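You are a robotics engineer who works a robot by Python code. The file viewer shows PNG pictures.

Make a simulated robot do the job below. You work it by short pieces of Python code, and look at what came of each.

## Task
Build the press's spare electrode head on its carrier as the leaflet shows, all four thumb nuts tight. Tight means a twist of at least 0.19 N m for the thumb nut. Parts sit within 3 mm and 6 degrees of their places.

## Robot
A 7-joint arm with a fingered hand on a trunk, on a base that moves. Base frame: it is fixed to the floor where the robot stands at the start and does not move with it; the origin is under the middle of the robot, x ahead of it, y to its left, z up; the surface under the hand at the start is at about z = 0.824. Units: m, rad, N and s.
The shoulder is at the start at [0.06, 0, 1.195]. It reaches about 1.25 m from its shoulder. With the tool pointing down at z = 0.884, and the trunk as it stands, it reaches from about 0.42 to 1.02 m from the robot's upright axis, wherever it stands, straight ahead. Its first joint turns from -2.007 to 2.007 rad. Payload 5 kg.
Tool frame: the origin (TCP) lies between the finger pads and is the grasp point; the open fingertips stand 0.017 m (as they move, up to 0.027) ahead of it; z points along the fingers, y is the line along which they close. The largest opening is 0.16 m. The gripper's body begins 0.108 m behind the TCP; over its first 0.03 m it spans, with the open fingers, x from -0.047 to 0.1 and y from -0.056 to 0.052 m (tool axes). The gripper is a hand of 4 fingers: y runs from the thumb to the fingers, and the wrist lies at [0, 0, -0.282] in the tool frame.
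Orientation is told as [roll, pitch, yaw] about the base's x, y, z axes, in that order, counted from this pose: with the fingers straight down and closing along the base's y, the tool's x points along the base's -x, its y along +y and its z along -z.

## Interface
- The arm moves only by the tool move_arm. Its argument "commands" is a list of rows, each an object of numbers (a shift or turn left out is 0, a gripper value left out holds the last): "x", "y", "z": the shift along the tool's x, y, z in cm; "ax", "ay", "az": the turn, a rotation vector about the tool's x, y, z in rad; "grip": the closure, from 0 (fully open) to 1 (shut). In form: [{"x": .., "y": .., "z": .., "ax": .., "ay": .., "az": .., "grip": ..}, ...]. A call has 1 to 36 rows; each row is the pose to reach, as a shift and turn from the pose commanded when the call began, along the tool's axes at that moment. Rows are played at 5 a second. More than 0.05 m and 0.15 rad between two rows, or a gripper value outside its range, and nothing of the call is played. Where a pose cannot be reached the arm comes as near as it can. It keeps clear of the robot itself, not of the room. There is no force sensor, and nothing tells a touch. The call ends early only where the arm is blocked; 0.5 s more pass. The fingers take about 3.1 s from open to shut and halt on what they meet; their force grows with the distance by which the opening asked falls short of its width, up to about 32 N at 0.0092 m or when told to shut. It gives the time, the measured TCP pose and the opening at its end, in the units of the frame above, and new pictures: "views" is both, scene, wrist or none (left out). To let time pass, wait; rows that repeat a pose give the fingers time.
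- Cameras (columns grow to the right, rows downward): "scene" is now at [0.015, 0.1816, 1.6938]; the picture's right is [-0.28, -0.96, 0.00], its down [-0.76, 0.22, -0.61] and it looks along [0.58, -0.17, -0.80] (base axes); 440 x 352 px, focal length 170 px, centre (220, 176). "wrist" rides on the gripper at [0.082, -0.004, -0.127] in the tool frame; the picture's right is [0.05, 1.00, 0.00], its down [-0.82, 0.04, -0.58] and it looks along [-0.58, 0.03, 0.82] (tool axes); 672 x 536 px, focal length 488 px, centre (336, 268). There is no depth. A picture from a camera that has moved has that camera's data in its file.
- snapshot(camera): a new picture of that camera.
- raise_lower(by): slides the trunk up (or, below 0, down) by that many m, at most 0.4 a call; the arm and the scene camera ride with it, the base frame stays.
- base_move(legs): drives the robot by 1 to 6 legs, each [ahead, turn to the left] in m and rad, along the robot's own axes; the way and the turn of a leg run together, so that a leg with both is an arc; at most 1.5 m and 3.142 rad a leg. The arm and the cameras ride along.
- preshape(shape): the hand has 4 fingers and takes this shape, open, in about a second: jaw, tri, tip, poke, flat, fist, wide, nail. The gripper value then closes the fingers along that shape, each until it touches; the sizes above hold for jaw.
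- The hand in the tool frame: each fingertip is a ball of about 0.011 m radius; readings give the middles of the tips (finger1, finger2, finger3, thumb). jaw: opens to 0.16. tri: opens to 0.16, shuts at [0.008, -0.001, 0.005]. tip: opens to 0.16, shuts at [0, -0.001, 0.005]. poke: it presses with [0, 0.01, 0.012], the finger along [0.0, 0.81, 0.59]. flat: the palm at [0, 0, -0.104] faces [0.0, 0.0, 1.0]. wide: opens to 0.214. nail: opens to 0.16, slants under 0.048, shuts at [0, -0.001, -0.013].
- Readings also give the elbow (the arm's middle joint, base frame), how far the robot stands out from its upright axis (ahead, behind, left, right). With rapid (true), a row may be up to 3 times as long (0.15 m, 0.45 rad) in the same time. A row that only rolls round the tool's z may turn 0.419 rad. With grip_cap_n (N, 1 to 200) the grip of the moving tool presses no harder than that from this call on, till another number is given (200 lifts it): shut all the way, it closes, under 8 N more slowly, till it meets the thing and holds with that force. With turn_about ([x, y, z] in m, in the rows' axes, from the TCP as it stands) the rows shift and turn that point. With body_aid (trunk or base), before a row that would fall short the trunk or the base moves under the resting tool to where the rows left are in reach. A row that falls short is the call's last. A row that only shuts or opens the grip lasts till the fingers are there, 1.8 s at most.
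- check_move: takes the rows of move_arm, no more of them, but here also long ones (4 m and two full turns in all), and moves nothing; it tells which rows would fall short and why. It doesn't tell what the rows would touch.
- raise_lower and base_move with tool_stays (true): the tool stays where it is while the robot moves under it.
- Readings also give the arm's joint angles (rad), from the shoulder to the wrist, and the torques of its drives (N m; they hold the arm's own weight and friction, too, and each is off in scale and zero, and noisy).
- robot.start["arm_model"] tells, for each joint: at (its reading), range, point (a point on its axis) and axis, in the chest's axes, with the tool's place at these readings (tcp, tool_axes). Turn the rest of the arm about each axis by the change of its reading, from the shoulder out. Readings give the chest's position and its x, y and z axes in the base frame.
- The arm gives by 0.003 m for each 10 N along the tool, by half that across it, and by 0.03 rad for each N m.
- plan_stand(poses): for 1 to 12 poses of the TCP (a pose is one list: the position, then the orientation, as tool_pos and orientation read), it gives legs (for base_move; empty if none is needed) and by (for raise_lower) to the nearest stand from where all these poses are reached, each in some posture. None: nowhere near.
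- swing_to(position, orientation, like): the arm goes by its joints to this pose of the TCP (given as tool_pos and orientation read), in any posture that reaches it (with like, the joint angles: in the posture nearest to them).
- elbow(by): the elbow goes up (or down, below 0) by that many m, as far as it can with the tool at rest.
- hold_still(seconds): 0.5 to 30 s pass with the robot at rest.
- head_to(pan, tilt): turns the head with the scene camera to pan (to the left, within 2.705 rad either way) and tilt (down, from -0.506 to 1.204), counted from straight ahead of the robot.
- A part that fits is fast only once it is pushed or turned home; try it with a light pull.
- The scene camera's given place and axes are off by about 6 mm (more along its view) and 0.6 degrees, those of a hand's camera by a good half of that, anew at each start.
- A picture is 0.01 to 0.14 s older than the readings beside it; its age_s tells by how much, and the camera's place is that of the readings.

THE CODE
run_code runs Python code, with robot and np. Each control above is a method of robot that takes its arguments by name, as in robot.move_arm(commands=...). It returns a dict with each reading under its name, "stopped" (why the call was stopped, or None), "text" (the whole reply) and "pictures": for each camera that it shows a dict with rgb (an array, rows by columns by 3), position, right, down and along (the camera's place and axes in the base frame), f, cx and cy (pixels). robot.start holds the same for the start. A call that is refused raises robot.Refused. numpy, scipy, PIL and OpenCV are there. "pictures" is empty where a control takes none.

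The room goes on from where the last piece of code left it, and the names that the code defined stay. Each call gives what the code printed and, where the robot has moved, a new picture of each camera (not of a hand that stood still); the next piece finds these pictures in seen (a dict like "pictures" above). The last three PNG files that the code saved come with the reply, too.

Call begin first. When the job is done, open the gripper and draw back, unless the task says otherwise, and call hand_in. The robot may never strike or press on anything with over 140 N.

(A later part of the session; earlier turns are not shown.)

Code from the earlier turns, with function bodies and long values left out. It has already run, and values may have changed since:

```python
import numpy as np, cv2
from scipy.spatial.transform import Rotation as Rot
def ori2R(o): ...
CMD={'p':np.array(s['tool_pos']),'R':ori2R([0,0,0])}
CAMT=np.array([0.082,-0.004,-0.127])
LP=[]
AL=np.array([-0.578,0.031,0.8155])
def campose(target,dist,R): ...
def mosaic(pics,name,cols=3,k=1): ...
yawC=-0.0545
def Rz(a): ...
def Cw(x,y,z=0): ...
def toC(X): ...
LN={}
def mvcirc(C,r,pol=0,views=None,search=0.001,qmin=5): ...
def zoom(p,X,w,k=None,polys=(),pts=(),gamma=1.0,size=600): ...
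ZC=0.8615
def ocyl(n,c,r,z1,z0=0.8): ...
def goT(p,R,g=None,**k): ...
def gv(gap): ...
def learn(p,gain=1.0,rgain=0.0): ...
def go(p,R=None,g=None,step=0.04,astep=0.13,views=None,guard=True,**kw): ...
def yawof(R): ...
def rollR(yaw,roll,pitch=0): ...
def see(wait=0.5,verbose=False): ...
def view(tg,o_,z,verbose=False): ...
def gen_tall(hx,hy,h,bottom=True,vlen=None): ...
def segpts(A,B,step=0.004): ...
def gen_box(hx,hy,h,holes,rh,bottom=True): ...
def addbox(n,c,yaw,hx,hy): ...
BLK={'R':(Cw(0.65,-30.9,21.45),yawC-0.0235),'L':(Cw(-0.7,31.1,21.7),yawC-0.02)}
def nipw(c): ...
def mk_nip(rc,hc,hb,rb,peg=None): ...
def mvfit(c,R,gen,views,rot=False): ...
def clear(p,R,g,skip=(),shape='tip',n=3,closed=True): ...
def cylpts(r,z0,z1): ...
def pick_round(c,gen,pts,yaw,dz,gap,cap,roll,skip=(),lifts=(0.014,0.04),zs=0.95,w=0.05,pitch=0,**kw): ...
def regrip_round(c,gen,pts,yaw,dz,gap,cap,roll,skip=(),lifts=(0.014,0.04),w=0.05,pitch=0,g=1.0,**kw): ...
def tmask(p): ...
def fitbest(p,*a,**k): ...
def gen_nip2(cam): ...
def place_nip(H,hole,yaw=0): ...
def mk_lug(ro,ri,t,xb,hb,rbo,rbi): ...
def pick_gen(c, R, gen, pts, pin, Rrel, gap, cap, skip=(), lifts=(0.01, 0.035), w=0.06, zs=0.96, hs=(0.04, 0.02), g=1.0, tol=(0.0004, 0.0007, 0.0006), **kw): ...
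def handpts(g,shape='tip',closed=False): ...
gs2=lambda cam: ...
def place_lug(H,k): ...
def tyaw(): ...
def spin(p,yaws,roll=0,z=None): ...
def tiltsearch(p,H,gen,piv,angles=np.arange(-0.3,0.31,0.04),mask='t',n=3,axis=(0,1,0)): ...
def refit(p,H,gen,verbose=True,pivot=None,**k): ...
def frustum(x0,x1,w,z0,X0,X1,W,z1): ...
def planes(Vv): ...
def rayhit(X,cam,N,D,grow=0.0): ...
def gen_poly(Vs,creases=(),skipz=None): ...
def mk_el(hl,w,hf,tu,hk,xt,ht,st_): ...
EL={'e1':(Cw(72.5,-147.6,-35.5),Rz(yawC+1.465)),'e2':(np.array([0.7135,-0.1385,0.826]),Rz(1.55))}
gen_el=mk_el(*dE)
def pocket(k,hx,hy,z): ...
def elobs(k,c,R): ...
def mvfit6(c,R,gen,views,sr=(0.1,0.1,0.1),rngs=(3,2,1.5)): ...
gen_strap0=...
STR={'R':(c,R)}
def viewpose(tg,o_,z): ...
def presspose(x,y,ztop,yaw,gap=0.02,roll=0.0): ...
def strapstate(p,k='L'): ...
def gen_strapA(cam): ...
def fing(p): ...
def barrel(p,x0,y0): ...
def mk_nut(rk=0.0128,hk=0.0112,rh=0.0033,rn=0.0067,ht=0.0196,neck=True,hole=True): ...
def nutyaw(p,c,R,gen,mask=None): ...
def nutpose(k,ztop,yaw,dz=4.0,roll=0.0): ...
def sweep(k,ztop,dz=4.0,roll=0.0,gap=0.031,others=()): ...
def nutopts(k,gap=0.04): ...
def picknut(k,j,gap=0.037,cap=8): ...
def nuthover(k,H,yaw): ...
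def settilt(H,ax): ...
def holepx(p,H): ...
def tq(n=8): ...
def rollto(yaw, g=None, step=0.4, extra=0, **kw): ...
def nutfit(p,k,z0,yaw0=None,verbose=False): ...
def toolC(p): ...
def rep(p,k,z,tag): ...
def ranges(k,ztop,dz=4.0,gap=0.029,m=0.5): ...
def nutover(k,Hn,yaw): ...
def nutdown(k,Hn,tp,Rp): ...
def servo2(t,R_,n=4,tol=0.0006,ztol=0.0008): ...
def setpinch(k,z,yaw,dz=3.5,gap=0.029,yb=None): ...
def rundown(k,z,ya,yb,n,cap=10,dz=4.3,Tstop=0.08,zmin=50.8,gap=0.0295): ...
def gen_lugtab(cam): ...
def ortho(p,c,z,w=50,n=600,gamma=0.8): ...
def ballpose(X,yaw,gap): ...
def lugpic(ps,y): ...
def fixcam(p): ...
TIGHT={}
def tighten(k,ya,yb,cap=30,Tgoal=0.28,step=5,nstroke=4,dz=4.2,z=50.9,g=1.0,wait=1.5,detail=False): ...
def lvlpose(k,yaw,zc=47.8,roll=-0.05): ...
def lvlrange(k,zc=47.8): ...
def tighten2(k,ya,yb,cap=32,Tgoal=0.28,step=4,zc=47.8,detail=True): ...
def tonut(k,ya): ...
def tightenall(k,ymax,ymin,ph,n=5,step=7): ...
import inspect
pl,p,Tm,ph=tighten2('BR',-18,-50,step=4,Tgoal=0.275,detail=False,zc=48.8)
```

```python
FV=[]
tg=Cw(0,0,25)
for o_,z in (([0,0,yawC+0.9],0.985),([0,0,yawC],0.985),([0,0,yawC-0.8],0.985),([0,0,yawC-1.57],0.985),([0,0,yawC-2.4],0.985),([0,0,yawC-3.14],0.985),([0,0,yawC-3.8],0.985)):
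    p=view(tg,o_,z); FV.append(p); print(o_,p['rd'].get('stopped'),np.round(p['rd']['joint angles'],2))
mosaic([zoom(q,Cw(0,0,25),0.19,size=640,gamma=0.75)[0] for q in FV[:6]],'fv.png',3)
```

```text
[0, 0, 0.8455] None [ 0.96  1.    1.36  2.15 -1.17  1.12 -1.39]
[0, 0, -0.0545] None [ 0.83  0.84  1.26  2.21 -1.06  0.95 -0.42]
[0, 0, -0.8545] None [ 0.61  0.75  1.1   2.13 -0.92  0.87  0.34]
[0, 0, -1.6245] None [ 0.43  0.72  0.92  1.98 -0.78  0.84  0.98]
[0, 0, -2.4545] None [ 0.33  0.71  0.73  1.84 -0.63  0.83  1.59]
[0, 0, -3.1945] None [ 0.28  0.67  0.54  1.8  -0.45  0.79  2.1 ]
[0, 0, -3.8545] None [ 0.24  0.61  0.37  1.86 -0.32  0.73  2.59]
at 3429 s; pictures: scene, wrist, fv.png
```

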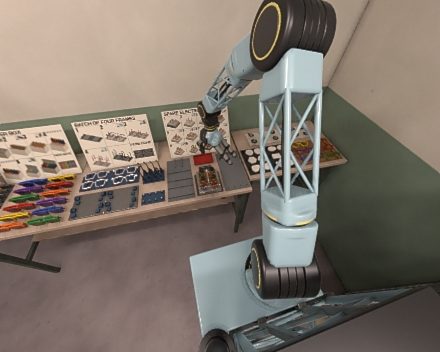

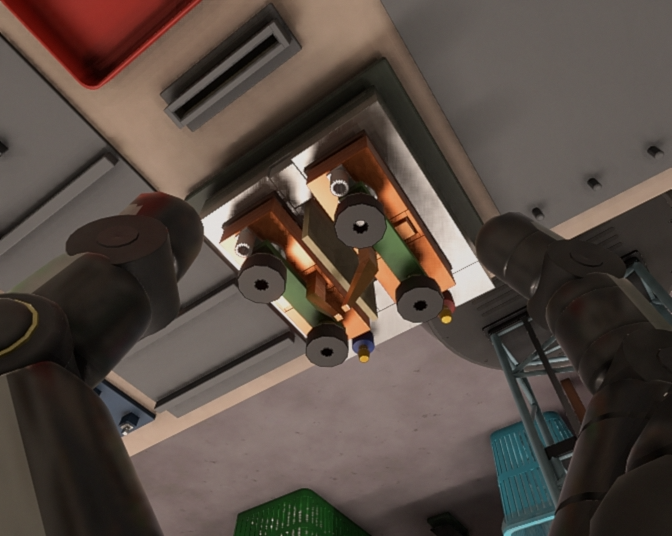

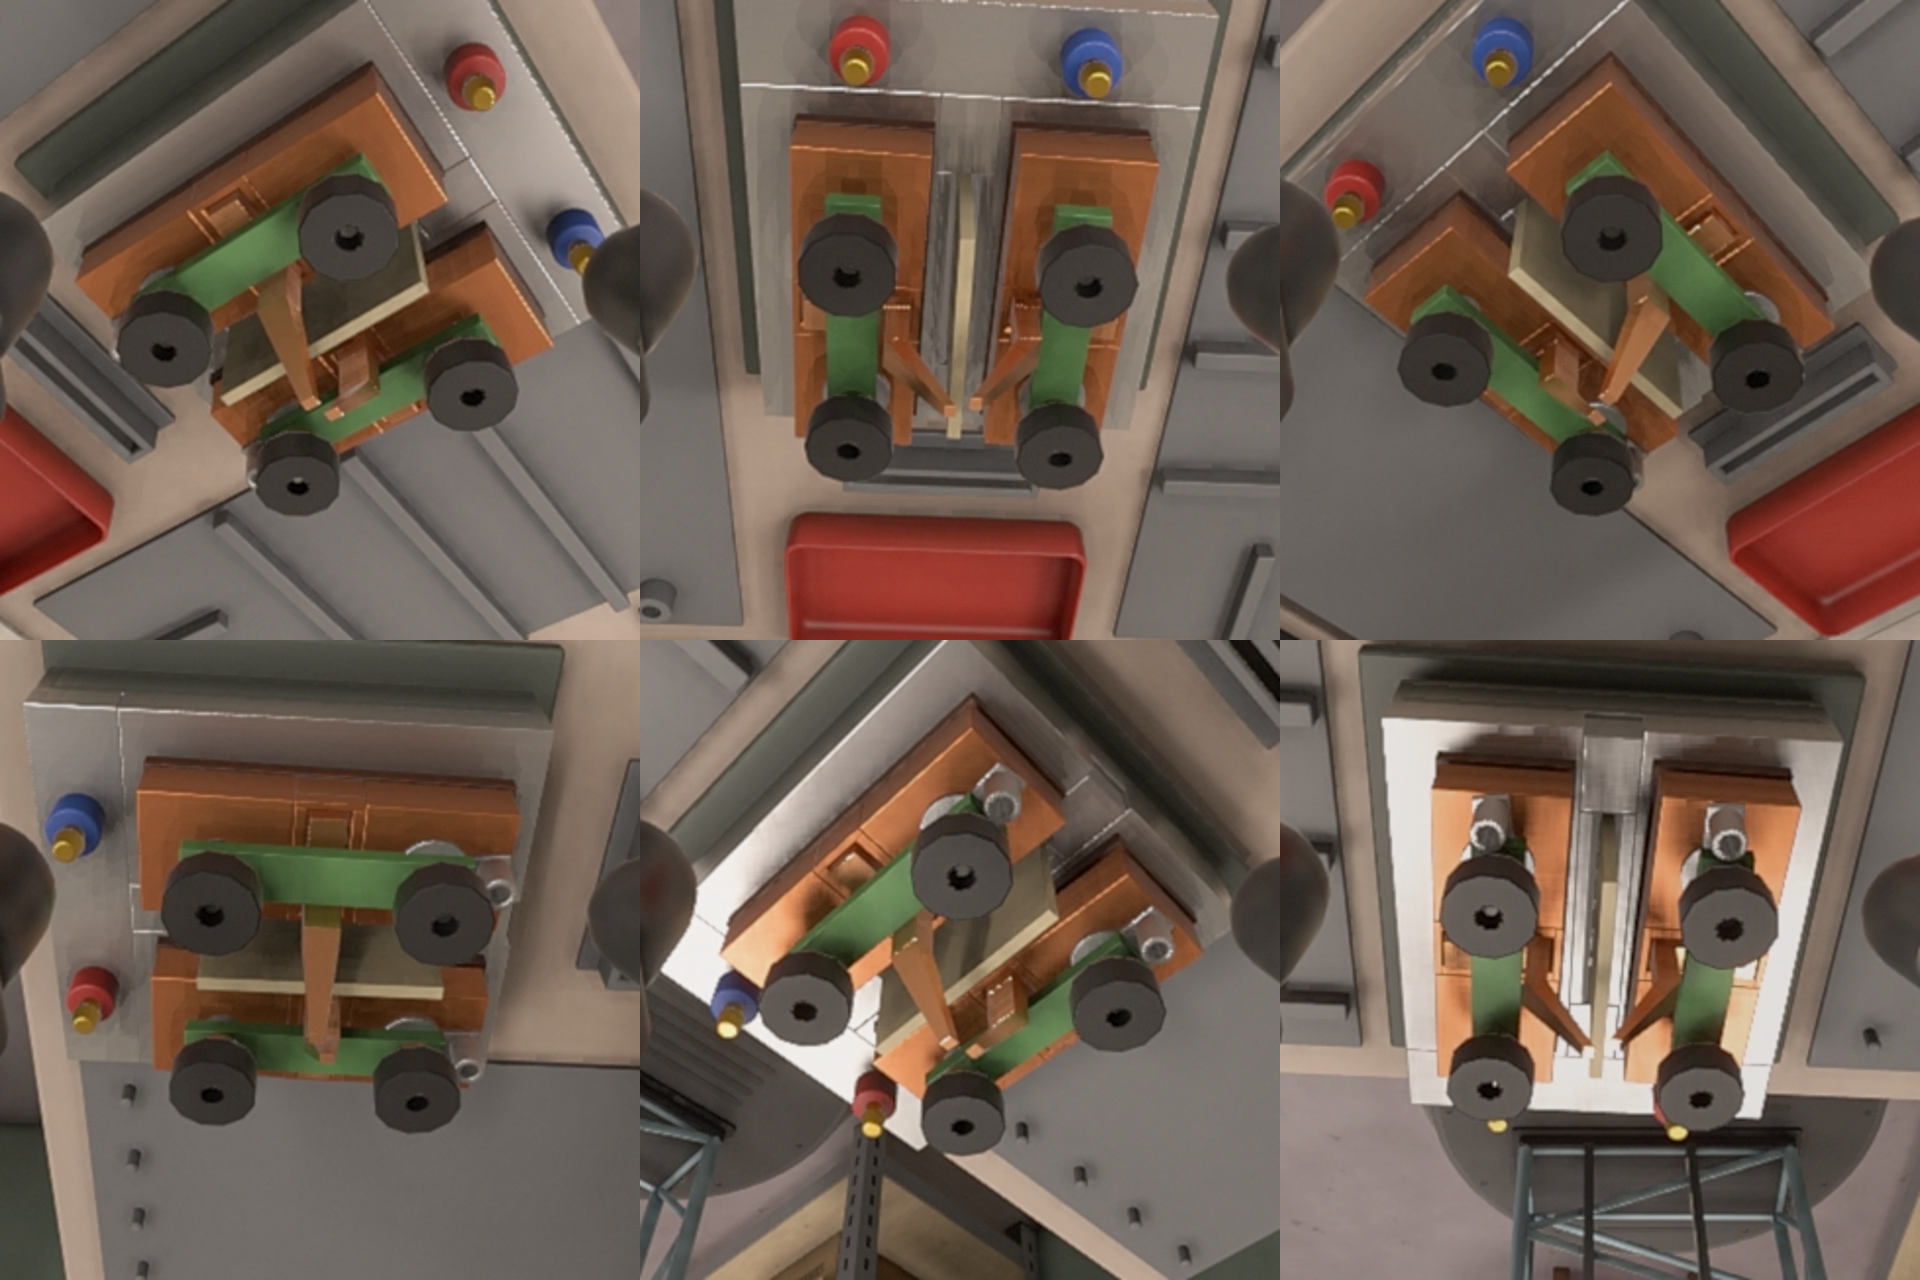

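```python
for y in (-31,31):
    C,r,n,e=mvcirc(Cw(46.7,y,36.3),0.0029,1,FV[3:],search=0.002); print('lug',y,toC(C).round(2),round(r*1000,2),n,round(e,2))
    for q in FV[3:]: print('    ',barrel(q,46.7,y))
for k in 'RL':
    c,R,e=mvfit6(*EL[k],gen_el,FV); print('el',k,toC(c).round(2),np.degrees(Rot.from_matrix(Rz(-yawC)@R).as_euler('xyz')).round(1),round(e,2))
    c,R,e=mvfit6(*STR[k],gen_strap0,FV); print('strap',k,toC(c).round(2),np.degrees(Rot.from_matrix(Rz(-yawC)@R).as_euler('xyz')).round(1),round(e,2))
for k in ('FR','FL','BR','BL'):
    print(k,TIGHT[k],[ (lambda o:(o[0].round(1).tolist(),round(o[1],1),round(o[2],2)))(nutfit(q,k,[50.4,51.1])) for q in (FV[1],FV[3],FV[5])])
mosaic(lugpic([FV[4],FV[5],FV[6]],-31)+lugpic([FV[4],FV[5],FV[6]],31),'lug.png',3)
```

```text
lug -31 [ 46.96 -30.48  36.05] 3.02 4 0.03
     (array([ 46.87, -30.23,  36.4 ]), np.float64(2.85), array([25.3 ,  0.26]))
     (array([ 46.82, -30.04,  36.4 ]), np.float64(3.01), array([35.42,  0.18]))
     (array([ 47.25, -30.39,  36.4 ]), np.float64(3.04), array([59.25,  0.14]))
     (array([ 47.1 , -30.57,  36.4 ]), np.float64(3.03), array([70.7 ,  0.27]))
lug 31 [45.83 32.56 35.79] 3.08 3 0.09
     (array([45.92, 32.63, 36.4 ]), np.float64(2.9), array([24.27,  0.37]))
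     (array([45.76, 32.58, 36.4 ]), np.float64(3.22), array([28.48,  0.16]))
     (array([46.15, 32.48, 36.4 ]), np.float64(3.07), array([59.77,  0.18]))
     (array([46.22, 32.32, 36.4 ]), np.float64(2.86), array([75.8 ,  0.17]))
el R [  1.11 -30.65  17.27] [-0.1  0.2 88.8] 0.37
strap R [  0.   -31.5   30.53] [ 0.7 -0.  -0.5] 0.24
el L [-0.98 31.14 17.41] [ -0.1   0.2 -90.3] 0.38
strap L [ 0.08 30.58 30.53] [-0.8  0.1 -0.7] 0.28
FR (np.float64(0.29000000000000004), np.float64(13.486220809044767)) [([-29.6, -30.9, 50.9], np.float64(13.9), 0.77), ([-30.1, -31.1, 50.8], np.float64(15.0), 0.75), ([-30.0, -31.1, 50.6], np.float64(13.6), 0.7)]
FL (np.float64(0.28500000000000003), np.float64(7.027483360638937)) [([-29.8, 31.1, 50.7], np.float64(7.3), 0.74), ([-30.1, 30.9, 51.1], np.float64(7.4), 0.74), ([-30.0, 30.9, 50.5], np.float64(6.4), 0.7)]
BR (np.float64(0.27999999999999997), np.float64(23.304247053409608)) [([30.2, -30.9, 50.9], np.float64(24.1), 0.71), ([30.0, -31.1, 50.9], np.float64(25.3), 0.68), ([30.2, -31.1, 50.8], np.float64(24.0), 0.73)]
BL (np.float64(0.28700000000000003), np.float64(7.375805588268269)) [([30.2, 31.1, 50.7], np.float64(6.2), 0.69), ([29.9, 31.1, 51.3], np.float64(9.0), 0.7), ([30.2, 31.0, 51.0], np.float64(7.4), 0.67)]
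at 3429 s; pictures: lug.png
```

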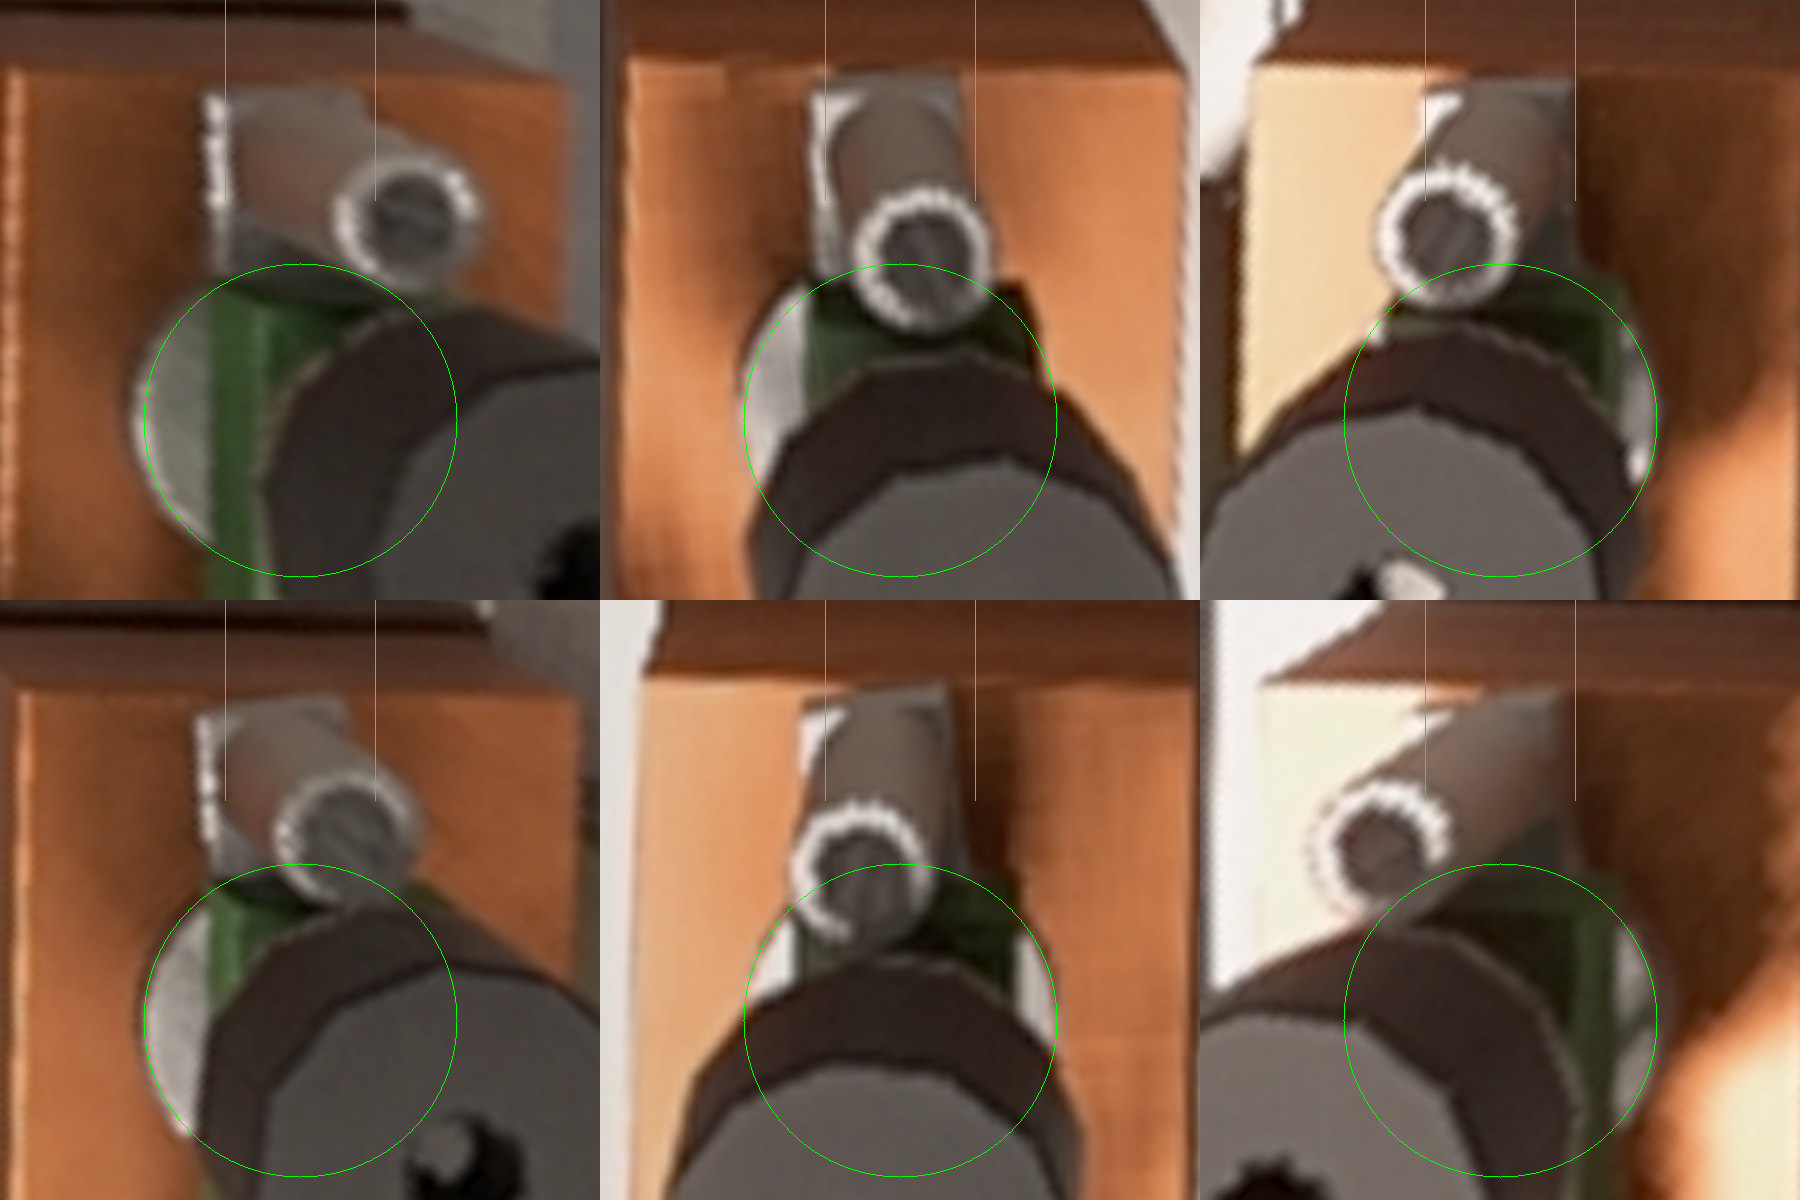

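```python
import linecache
ocyl('lugLb',Cw(46.0,32.55,0),0.0047,ZC+0.0364); ocyl('lugRb',Cw(47.0,-30.4,0),0.0047,ZC+0.0364)
def thumbpose(X,yaw,gap):
    R=rollR(yawC+yaw,0); return Cw(*X)-R@[0,-gap/2-0.0135,0.004],R
def thumb(p): return toC(p['pt']+p['Rt']@p['tips'][3])
for X in ((50,54,35.5),(50,48,35.5),(50,46,35.5),(51,46,35.5)):
    t,R_=thumbpose(X,-np.pi,0.10); print(X,clear(t,R_,0.10,n=5,closed=False))
t,R_=thumbpose((50.5,54,35.5),-np.pi,0.10); assert clear(t,R_,0.10,n=1,closed=False)[0][0]>1.5
goT(np.r_[t[:2],0.985],R_,g=gv(0.10))
goT(t+[0,0,0.035],R_,step=0.015); p=see(); learn(p,1,1); print(p['tips'][3],p['gap'])
t=Cw(50.5,54,35.5)-R_@p['tips'][3]; goT(t+[0,0,0.012],R_,step=0.008); p=see(); learn(p,0.7); print('thumb',thumb(p)); p=servo2(t,R_); print('thumb',thumb(p),barrel(p,46,32.5))
mosaic([ortho(p,(40,38),36.4,w=60),ortho(p,(38,31),24.3,w=40)],'a.png',2)
```

```text
(50, 54, 35.5) [(2.6, 'blL', 'thumb'), (4.1, 'lugLb', 'thumb'), (5.0, 'nutBL', 'thumb'), (6.1, 'strL', 'thumb'), (10.1, 'lugL', 'thumb')]
(50, 48, 35.5) [(-1.7, 'lugLb', 'thumb'), (0.9, 'nutBL', 'thumb'), (1.6, 'blL', 'thumb'), (1.7, 'strL', 'thumb'), (6.4, 'lugL', 'thumb')]
(50, 46, 35.5) [(-3.7, 'lugLb', 'thumb'), (-0.4, 'nutBL', 'thumb'), (0.5, 'strL', 'thumb'), (1.6, 'blL', 'thumb'), (5.4, 'lugL', 'thumb')]
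(51, 46, 35.5) [(-3.4, 'lugLb', 'thumb'), (0.4, 'nutBL', 'thumb'), (1.3, 'strL', 'thumb'), (1.6, 'blL', 'thumb'), (6.0, 'lugL', 'thumb')]
[ 0.0001 -0.0619  0.0043] 0.0969
thumb [50.69456271 53.59673687 46.99862929]
thumb [50.20429214 54.22132365 35.48474426] (array([46.46, 33.86, 36.4 ]), np.float64(3.37), array([22.29,  0.77]))
at 3437 s; pictures: scene, wrist, a.png
```

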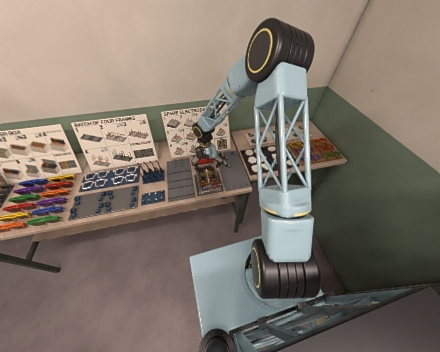

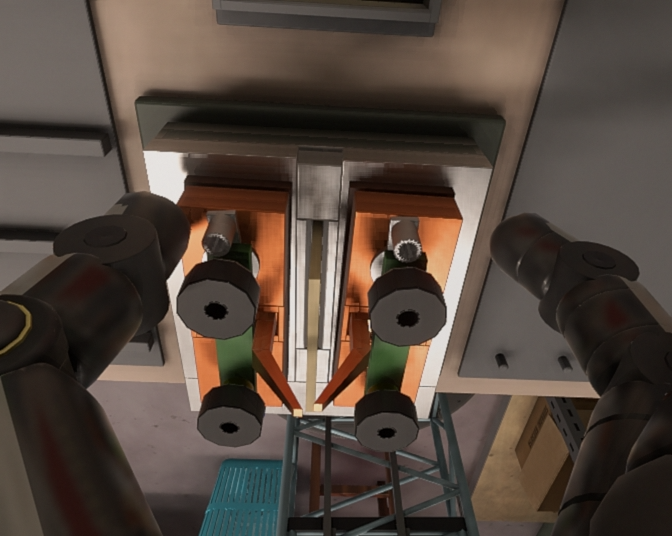

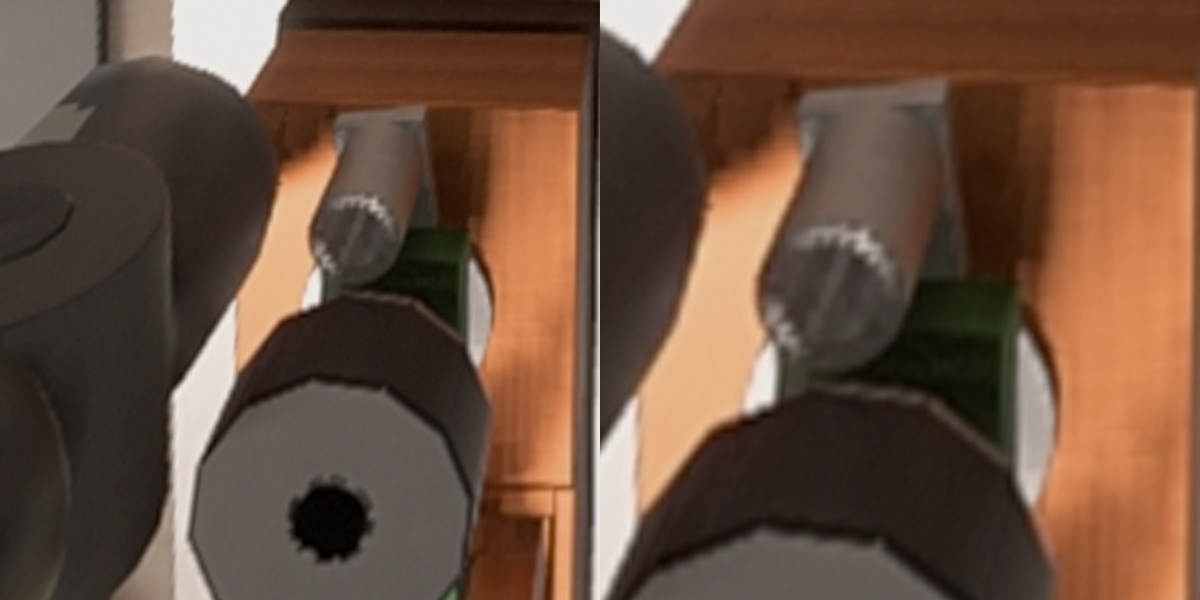

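```python
def tabedge(p,y0=31,xs=(48.5,51.0)):
    im=ortho(p,(38,y0),24.3,w=40,gamma=1).astype(float); s=(im[...,0]-im[...,2])/(im.sum(-1)+1); out=[]
    r0,r1=int(300-(xs[1]-38)*15),int(300-(xs[0]-38)*15); pr=s[r0:r1].mean(0); d=np.gradient(cv2.GaussianBlur(pr[None],(0,0),3)[0])
    l=150+d[150:280].argmin(); r=320+d[320:450].argmax(); return round(y0+(300-l)/15,2),round(y0+(300-r)/15,2)
print(tabedge(p)); e0=tabedge(p); ims=[ortho(p,(38,31),24.3,w=40)]
for y in (51.5,50.5,49.9,49.4,48.9,48.5,48.1,47.7):
    goT(t+Rz(yawC)@[0,(y-54.2)/1e3,0],R_,step=0.001); p=see(); e=tabedge(p); print(y,'thumb',thumb(p).round(2),'tab',e,round(np.mean(e),2)); ims.append(ortho(p,(38,31),24.3,w=40))
    if e[1]<26.5 or thumb(p)[1]<47.9: break
go(CMD['p']+Rz(yawC)@[0,0.005,0],step=0.002); p=see(); print('after',tabedge(p)); 
mosaic(ims[:1]+ims[-1:]+lugpic([p],31),'a.png',cols=3)
```

```text
(np.float64(37.87), np.float64(27.6))
51.5 thumb [50.94 51.26 36.03] tab (np.float64(38.13), np.float64(27.53)) 32.83
50.5 thumb [50.75 50.44 35.81] tab (np.float64(38.2), np.float64(27.67)) 32.94
49.9 thumb [50.62 49.43 35.48] tab (np.float64(37.27), np.float64(26.93)) 32.1
49.4 thumb [50.62 49.45 35.52] tab (np.float64(37.27), np.float64(26.6)) 31.94
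48.9 thumb [50.59 49.45 35.51] tab (np.float64(37.27), np.float64(26.6)) 31.94
48.5 thumb [50.62 48.73 36.42] tab (np.float64(36.4), np.float64(25.73)) 31.06
after (np.float64(36.2), np.float64(25.8))
at 3445 s; pictures: scene, wrist, a.png
```

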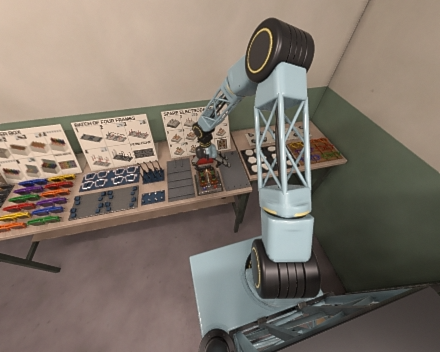

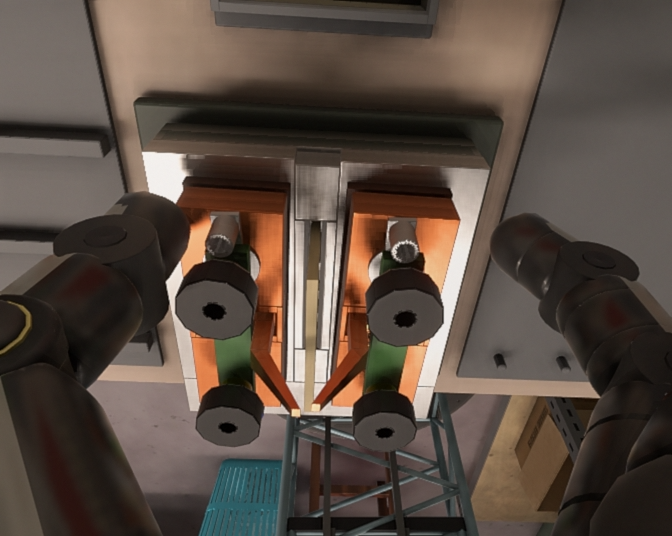

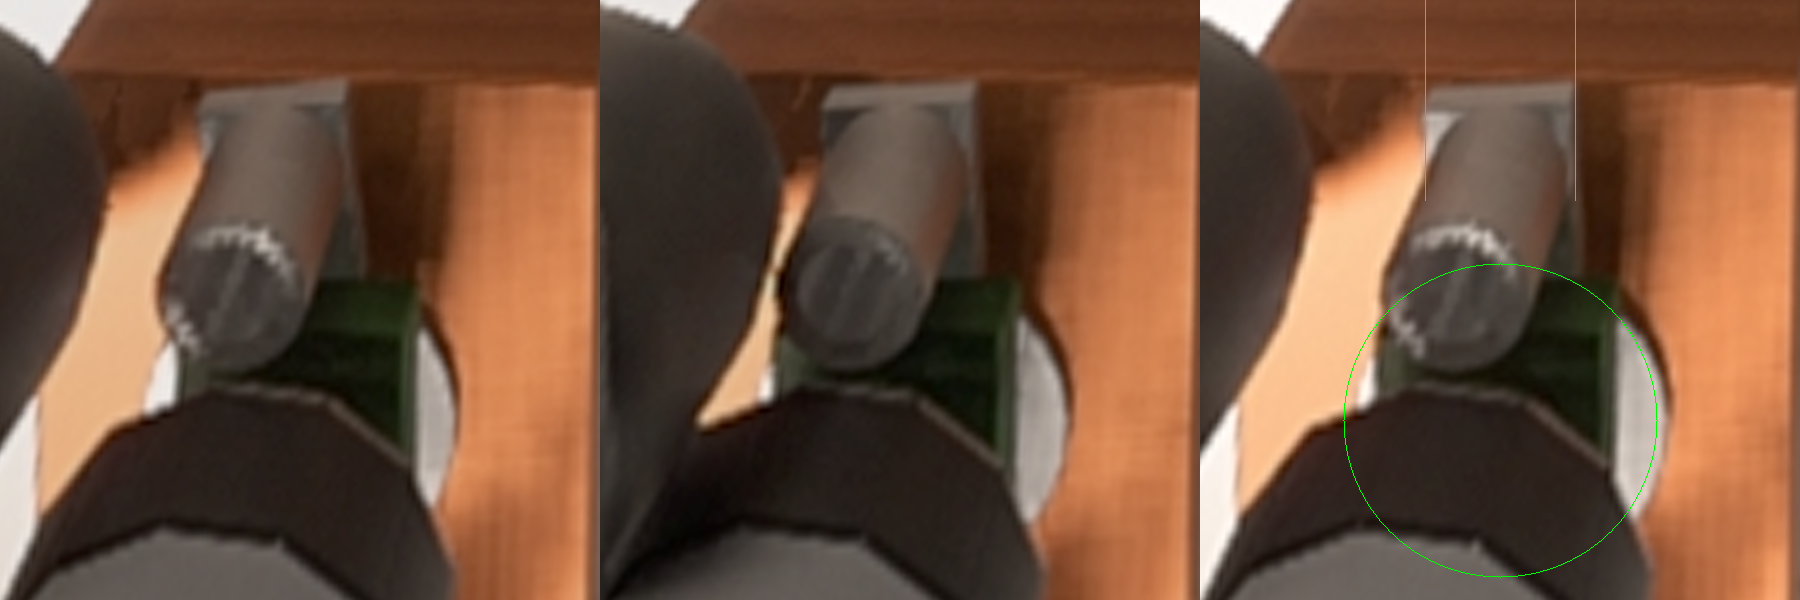

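```python
for y in (50.5,49.3,48.6,48.1,47.7,47.3):
    goT(t+Rz(yawC)@[0,(y-54.2)/1e3,0],R_,step=0.001); p=see(); e=tabedge(p); print(y,'thumb',thumb(p).round(2),'tab',e,round(np.mean(e),2))
    if np.mean(e)<30.6 or thumb(p)[1]<47.7: break
go(CMD['p']+Rz(yawC)@[0,0.006,0],step=0.002); p=see(); print('after',tabedge(p)); p1=p
go(CMD['p']+[0,0,0.035],step=0.007); go(np.r_[CMD['p'][:2],0.985],step=0.02)
FV2=[]
for o_,z in (([0,0,yawC-3.8],0.985),([0,0,yawC-3.14],0.985),([0,0,yawC-2.4],0.985),([0,0,yawC-1.57],0.985)):
    FV2.append(view(Cw(15,0,25),o_,z))
for y in (-31,31):
    C,r,n,e=mvcirc(Cw(46.5,y,36.3),0.0029,1,FV2,search=0.002); print('lug',y,toC(C).round(2),round(r*1000,2),n,round(e,2))
    for q in FV2: print('    ',barrel(q,46.5,y))
mosaic(lugpic(FV2[:3],-31)+lugpic(FV2[:3],31),'lug.png',3)
```

```text
50.5 thumb [51.56 51.02 35.61] tab (np.float64(36.27), np.float64(26.0)) 31.14
49.3 thumb [51.27 49.8  35.69] tab (np.float64(36.33), np.float64(25.73)) 31.03
48.6 thumb [51.18 48.95 36.46] tab (np.float64(36.4), np.float64(25.87)) 31.14
48.1 thumb [51.03 48.05 36.29] tab (np.float64(35.73), np.float64(25.2)) 30.46
after (np.float64(35.27), np.float64(25.2))
lug -31 [ 47.02 -30.39  36.08] 2.98 4 0.12
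     (array([ 47.21, -30.5 ,  36.4 ]), np.float64(3.02), array([79.17,  0.11]))
     (array([ 47.28, -30.24,  36.4 ]), np.float64(3.03), array([61.79,  0.14]))
     (array([ 46.96, -30.12,  36.4 ]), np.float64(2.93), array([34.51,  0.15]))
     (array([ 46.97, -30.21,  36.4 ]), np.float64(2.76), array([26.1 ,  0.32]))
lug 31 [46.17 30.54 36.19] 3.03 3 0.05
     (array([46.28, 30.45, 36.4 ]), np.float64(2.85), array([65.2 ,  0.14]))
     (array([46.36, 30.51, 36.4 ]), np.float64(3.03), array([49.62,  0.13]))
     (array([46.05, 30.47, 36.4 ]), np.float64(3.08), array([38.82,  0.16]))
     (array([46.07, 30.56, 36.4 ]), np.float64(2.91), array([23.2,  0.4]))
at 3463 s; pictures: scene, wrist, lug.png
```

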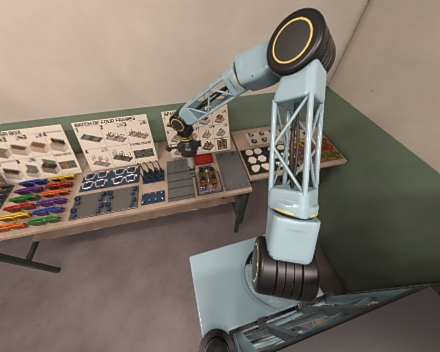

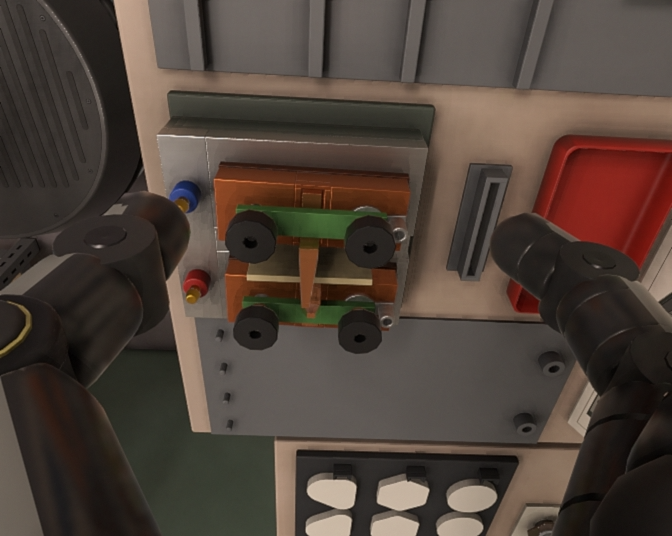

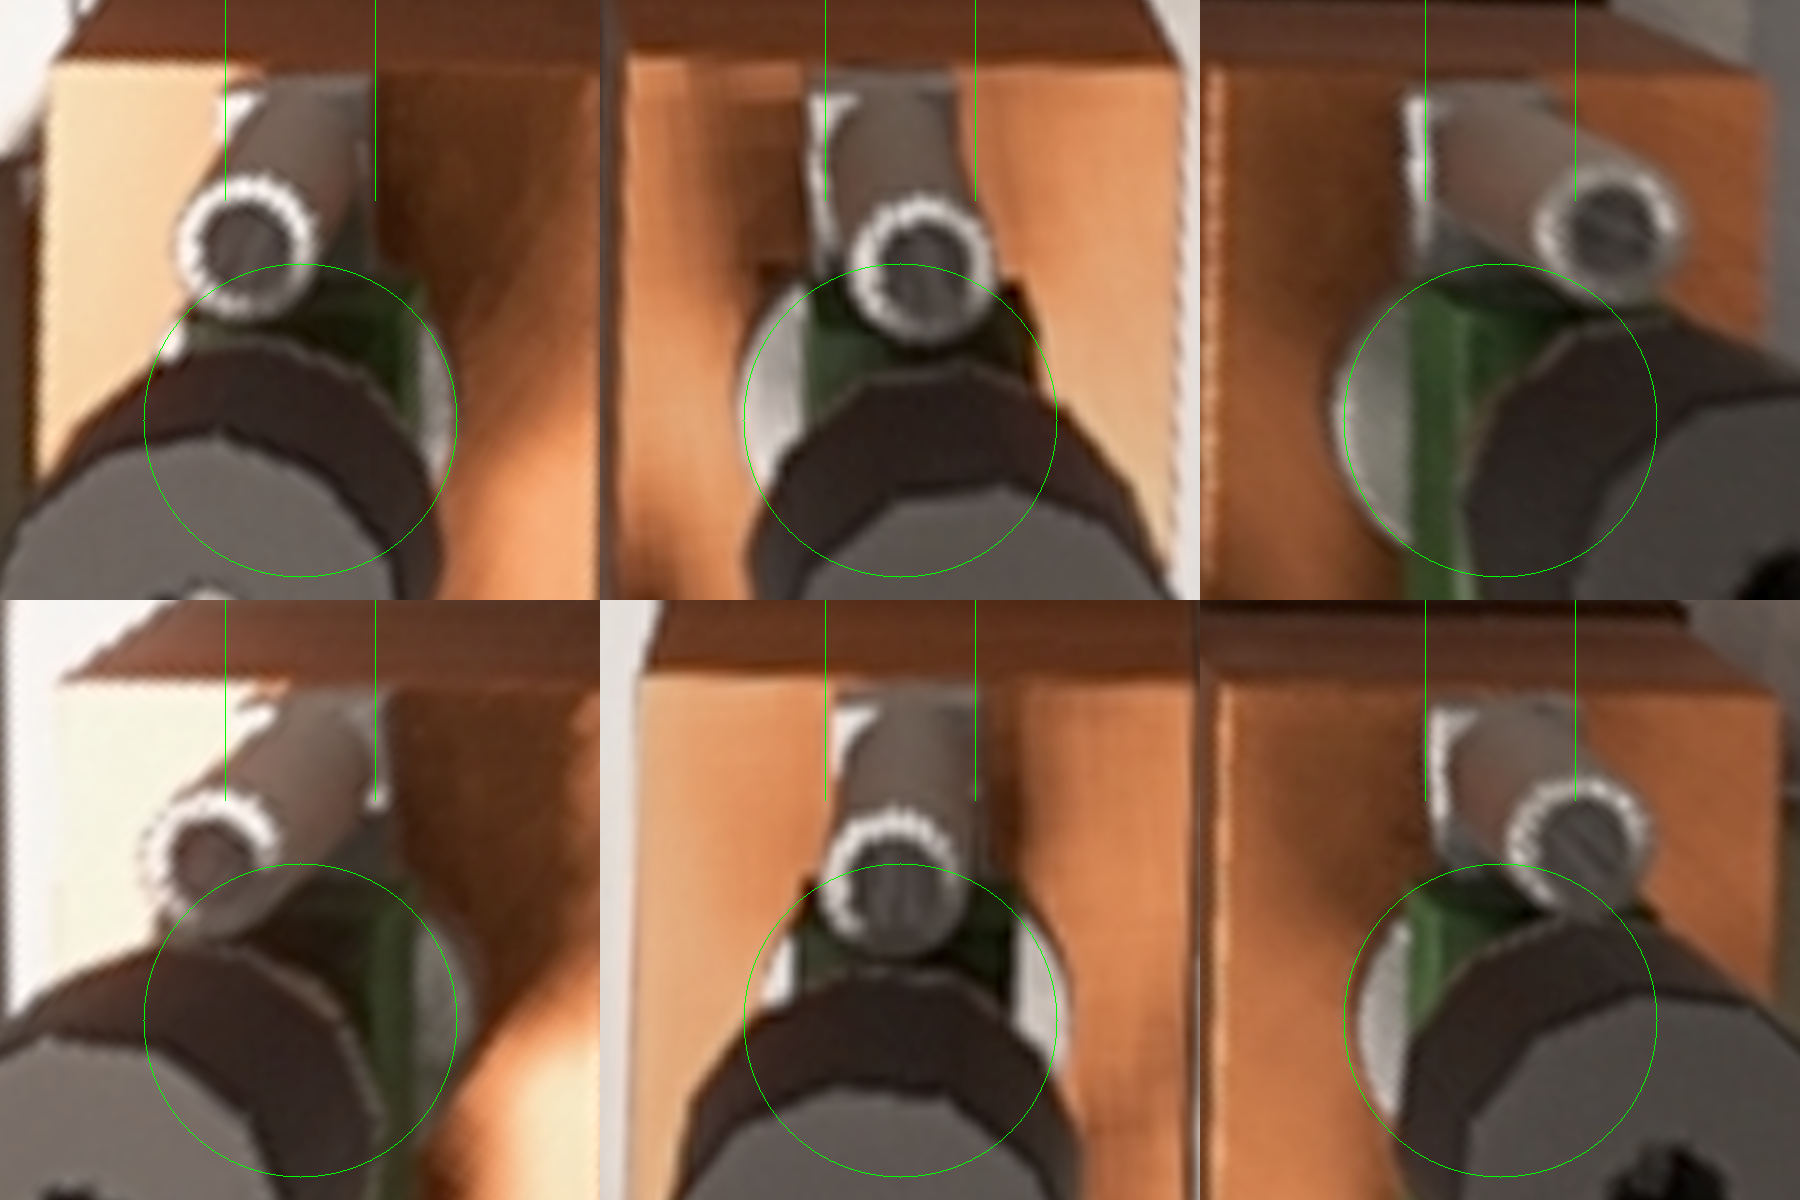

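```python
print(len(LP),[ (q['position'].round(3).tolist(),q['along'].round(2).tolist()) for q in LP])
ims=[np.ascontiguousarray(q['rgb'][::-1,::-1]) for q in LP[:6]]
mosaic(ims,'a.png',cols=2,k=1.4)
for f in ['gen_bar3','gen_nip2']:
    g=globals()[f]; print(f,g.__qualname__,[c.cell_contents for c in (g.__closure__ or []) if np.isscalar(c.cell_contents)])
ks=[k for k in linecache.cache if len(linecache.cache[k])>2 and ('gen_bar3' in ''.join(linecache.cache[k][2]) or 'gen_nip2' in ''.join(linecache.cache[k][2]))]
print(ks)
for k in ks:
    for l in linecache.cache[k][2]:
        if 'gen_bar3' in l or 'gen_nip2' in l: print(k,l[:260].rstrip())
```

```text
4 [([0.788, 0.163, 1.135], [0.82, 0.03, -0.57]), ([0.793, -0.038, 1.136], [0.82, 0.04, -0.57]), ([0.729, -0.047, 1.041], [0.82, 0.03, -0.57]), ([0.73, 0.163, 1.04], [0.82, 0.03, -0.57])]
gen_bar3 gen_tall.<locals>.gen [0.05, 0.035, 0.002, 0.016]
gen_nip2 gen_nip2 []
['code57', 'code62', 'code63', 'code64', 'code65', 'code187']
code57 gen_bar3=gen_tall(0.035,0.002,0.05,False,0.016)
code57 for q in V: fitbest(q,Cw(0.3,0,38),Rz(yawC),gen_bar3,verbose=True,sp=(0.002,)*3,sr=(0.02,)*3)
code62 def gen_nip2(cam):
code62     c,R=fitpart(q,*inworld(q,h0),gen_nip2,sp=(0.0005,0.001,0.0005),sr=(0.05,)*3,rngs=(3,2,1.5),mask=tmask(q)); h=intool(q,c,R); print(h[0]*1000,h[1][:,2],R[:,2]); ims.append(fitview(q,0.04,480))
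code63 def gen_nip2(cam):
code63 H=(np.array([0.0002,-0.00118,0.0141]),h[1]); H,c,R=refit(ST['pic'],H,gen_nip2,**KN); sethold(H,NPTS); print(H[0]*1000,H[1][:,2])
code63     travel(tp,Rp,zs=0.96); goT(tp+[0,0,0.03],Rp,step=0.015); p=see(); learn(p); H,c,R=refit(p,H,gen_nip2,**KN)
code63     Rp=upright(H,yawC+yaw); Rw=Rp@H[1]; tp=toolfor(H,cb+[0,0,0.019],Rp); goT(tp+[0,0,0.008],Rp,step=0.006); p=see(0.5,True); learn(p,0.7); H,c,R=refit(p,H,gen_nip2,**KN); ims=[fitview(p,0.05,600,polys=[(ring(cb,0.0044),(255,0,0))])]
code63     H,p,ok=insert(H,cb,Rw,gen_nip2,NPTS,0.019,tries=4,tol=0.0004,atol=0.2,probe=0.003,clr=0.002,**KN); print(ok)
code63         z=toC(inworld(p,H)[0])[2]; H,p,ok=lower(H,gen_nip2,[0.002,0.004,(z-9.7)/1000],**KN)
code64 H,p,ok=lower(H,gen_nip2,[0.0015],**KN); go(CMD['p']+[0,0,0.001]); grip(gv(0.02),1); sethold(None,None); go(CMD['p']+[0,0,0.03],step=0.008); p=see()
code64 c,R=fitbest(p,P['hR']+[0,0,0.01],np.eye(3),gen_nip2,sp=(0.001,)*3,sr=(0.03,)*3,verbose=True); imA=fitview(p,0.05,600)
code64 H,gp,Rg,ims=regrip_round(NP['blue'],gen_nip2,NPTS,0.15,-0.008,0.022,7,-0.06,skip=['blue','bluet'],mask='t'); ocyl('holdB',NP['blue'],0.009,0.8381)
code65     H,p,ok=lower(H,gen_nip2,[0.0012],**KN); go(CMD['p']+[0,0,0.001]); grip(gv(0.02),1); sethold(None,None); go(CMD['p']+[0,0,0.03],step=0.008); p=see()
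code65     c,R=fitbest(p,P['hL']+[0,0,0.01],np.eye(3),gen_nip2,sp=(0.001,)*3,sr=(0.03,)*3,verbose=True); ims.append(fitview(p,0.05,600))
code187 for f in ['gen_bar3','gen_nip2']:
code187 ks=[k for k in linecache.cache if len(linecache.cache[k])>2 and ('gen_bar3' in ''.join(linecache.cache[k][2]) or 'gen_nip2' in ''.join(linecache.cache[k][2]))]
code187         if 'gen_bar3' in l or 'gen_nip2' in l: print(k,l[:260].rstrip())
at 3463 s; pictures: a.png
```

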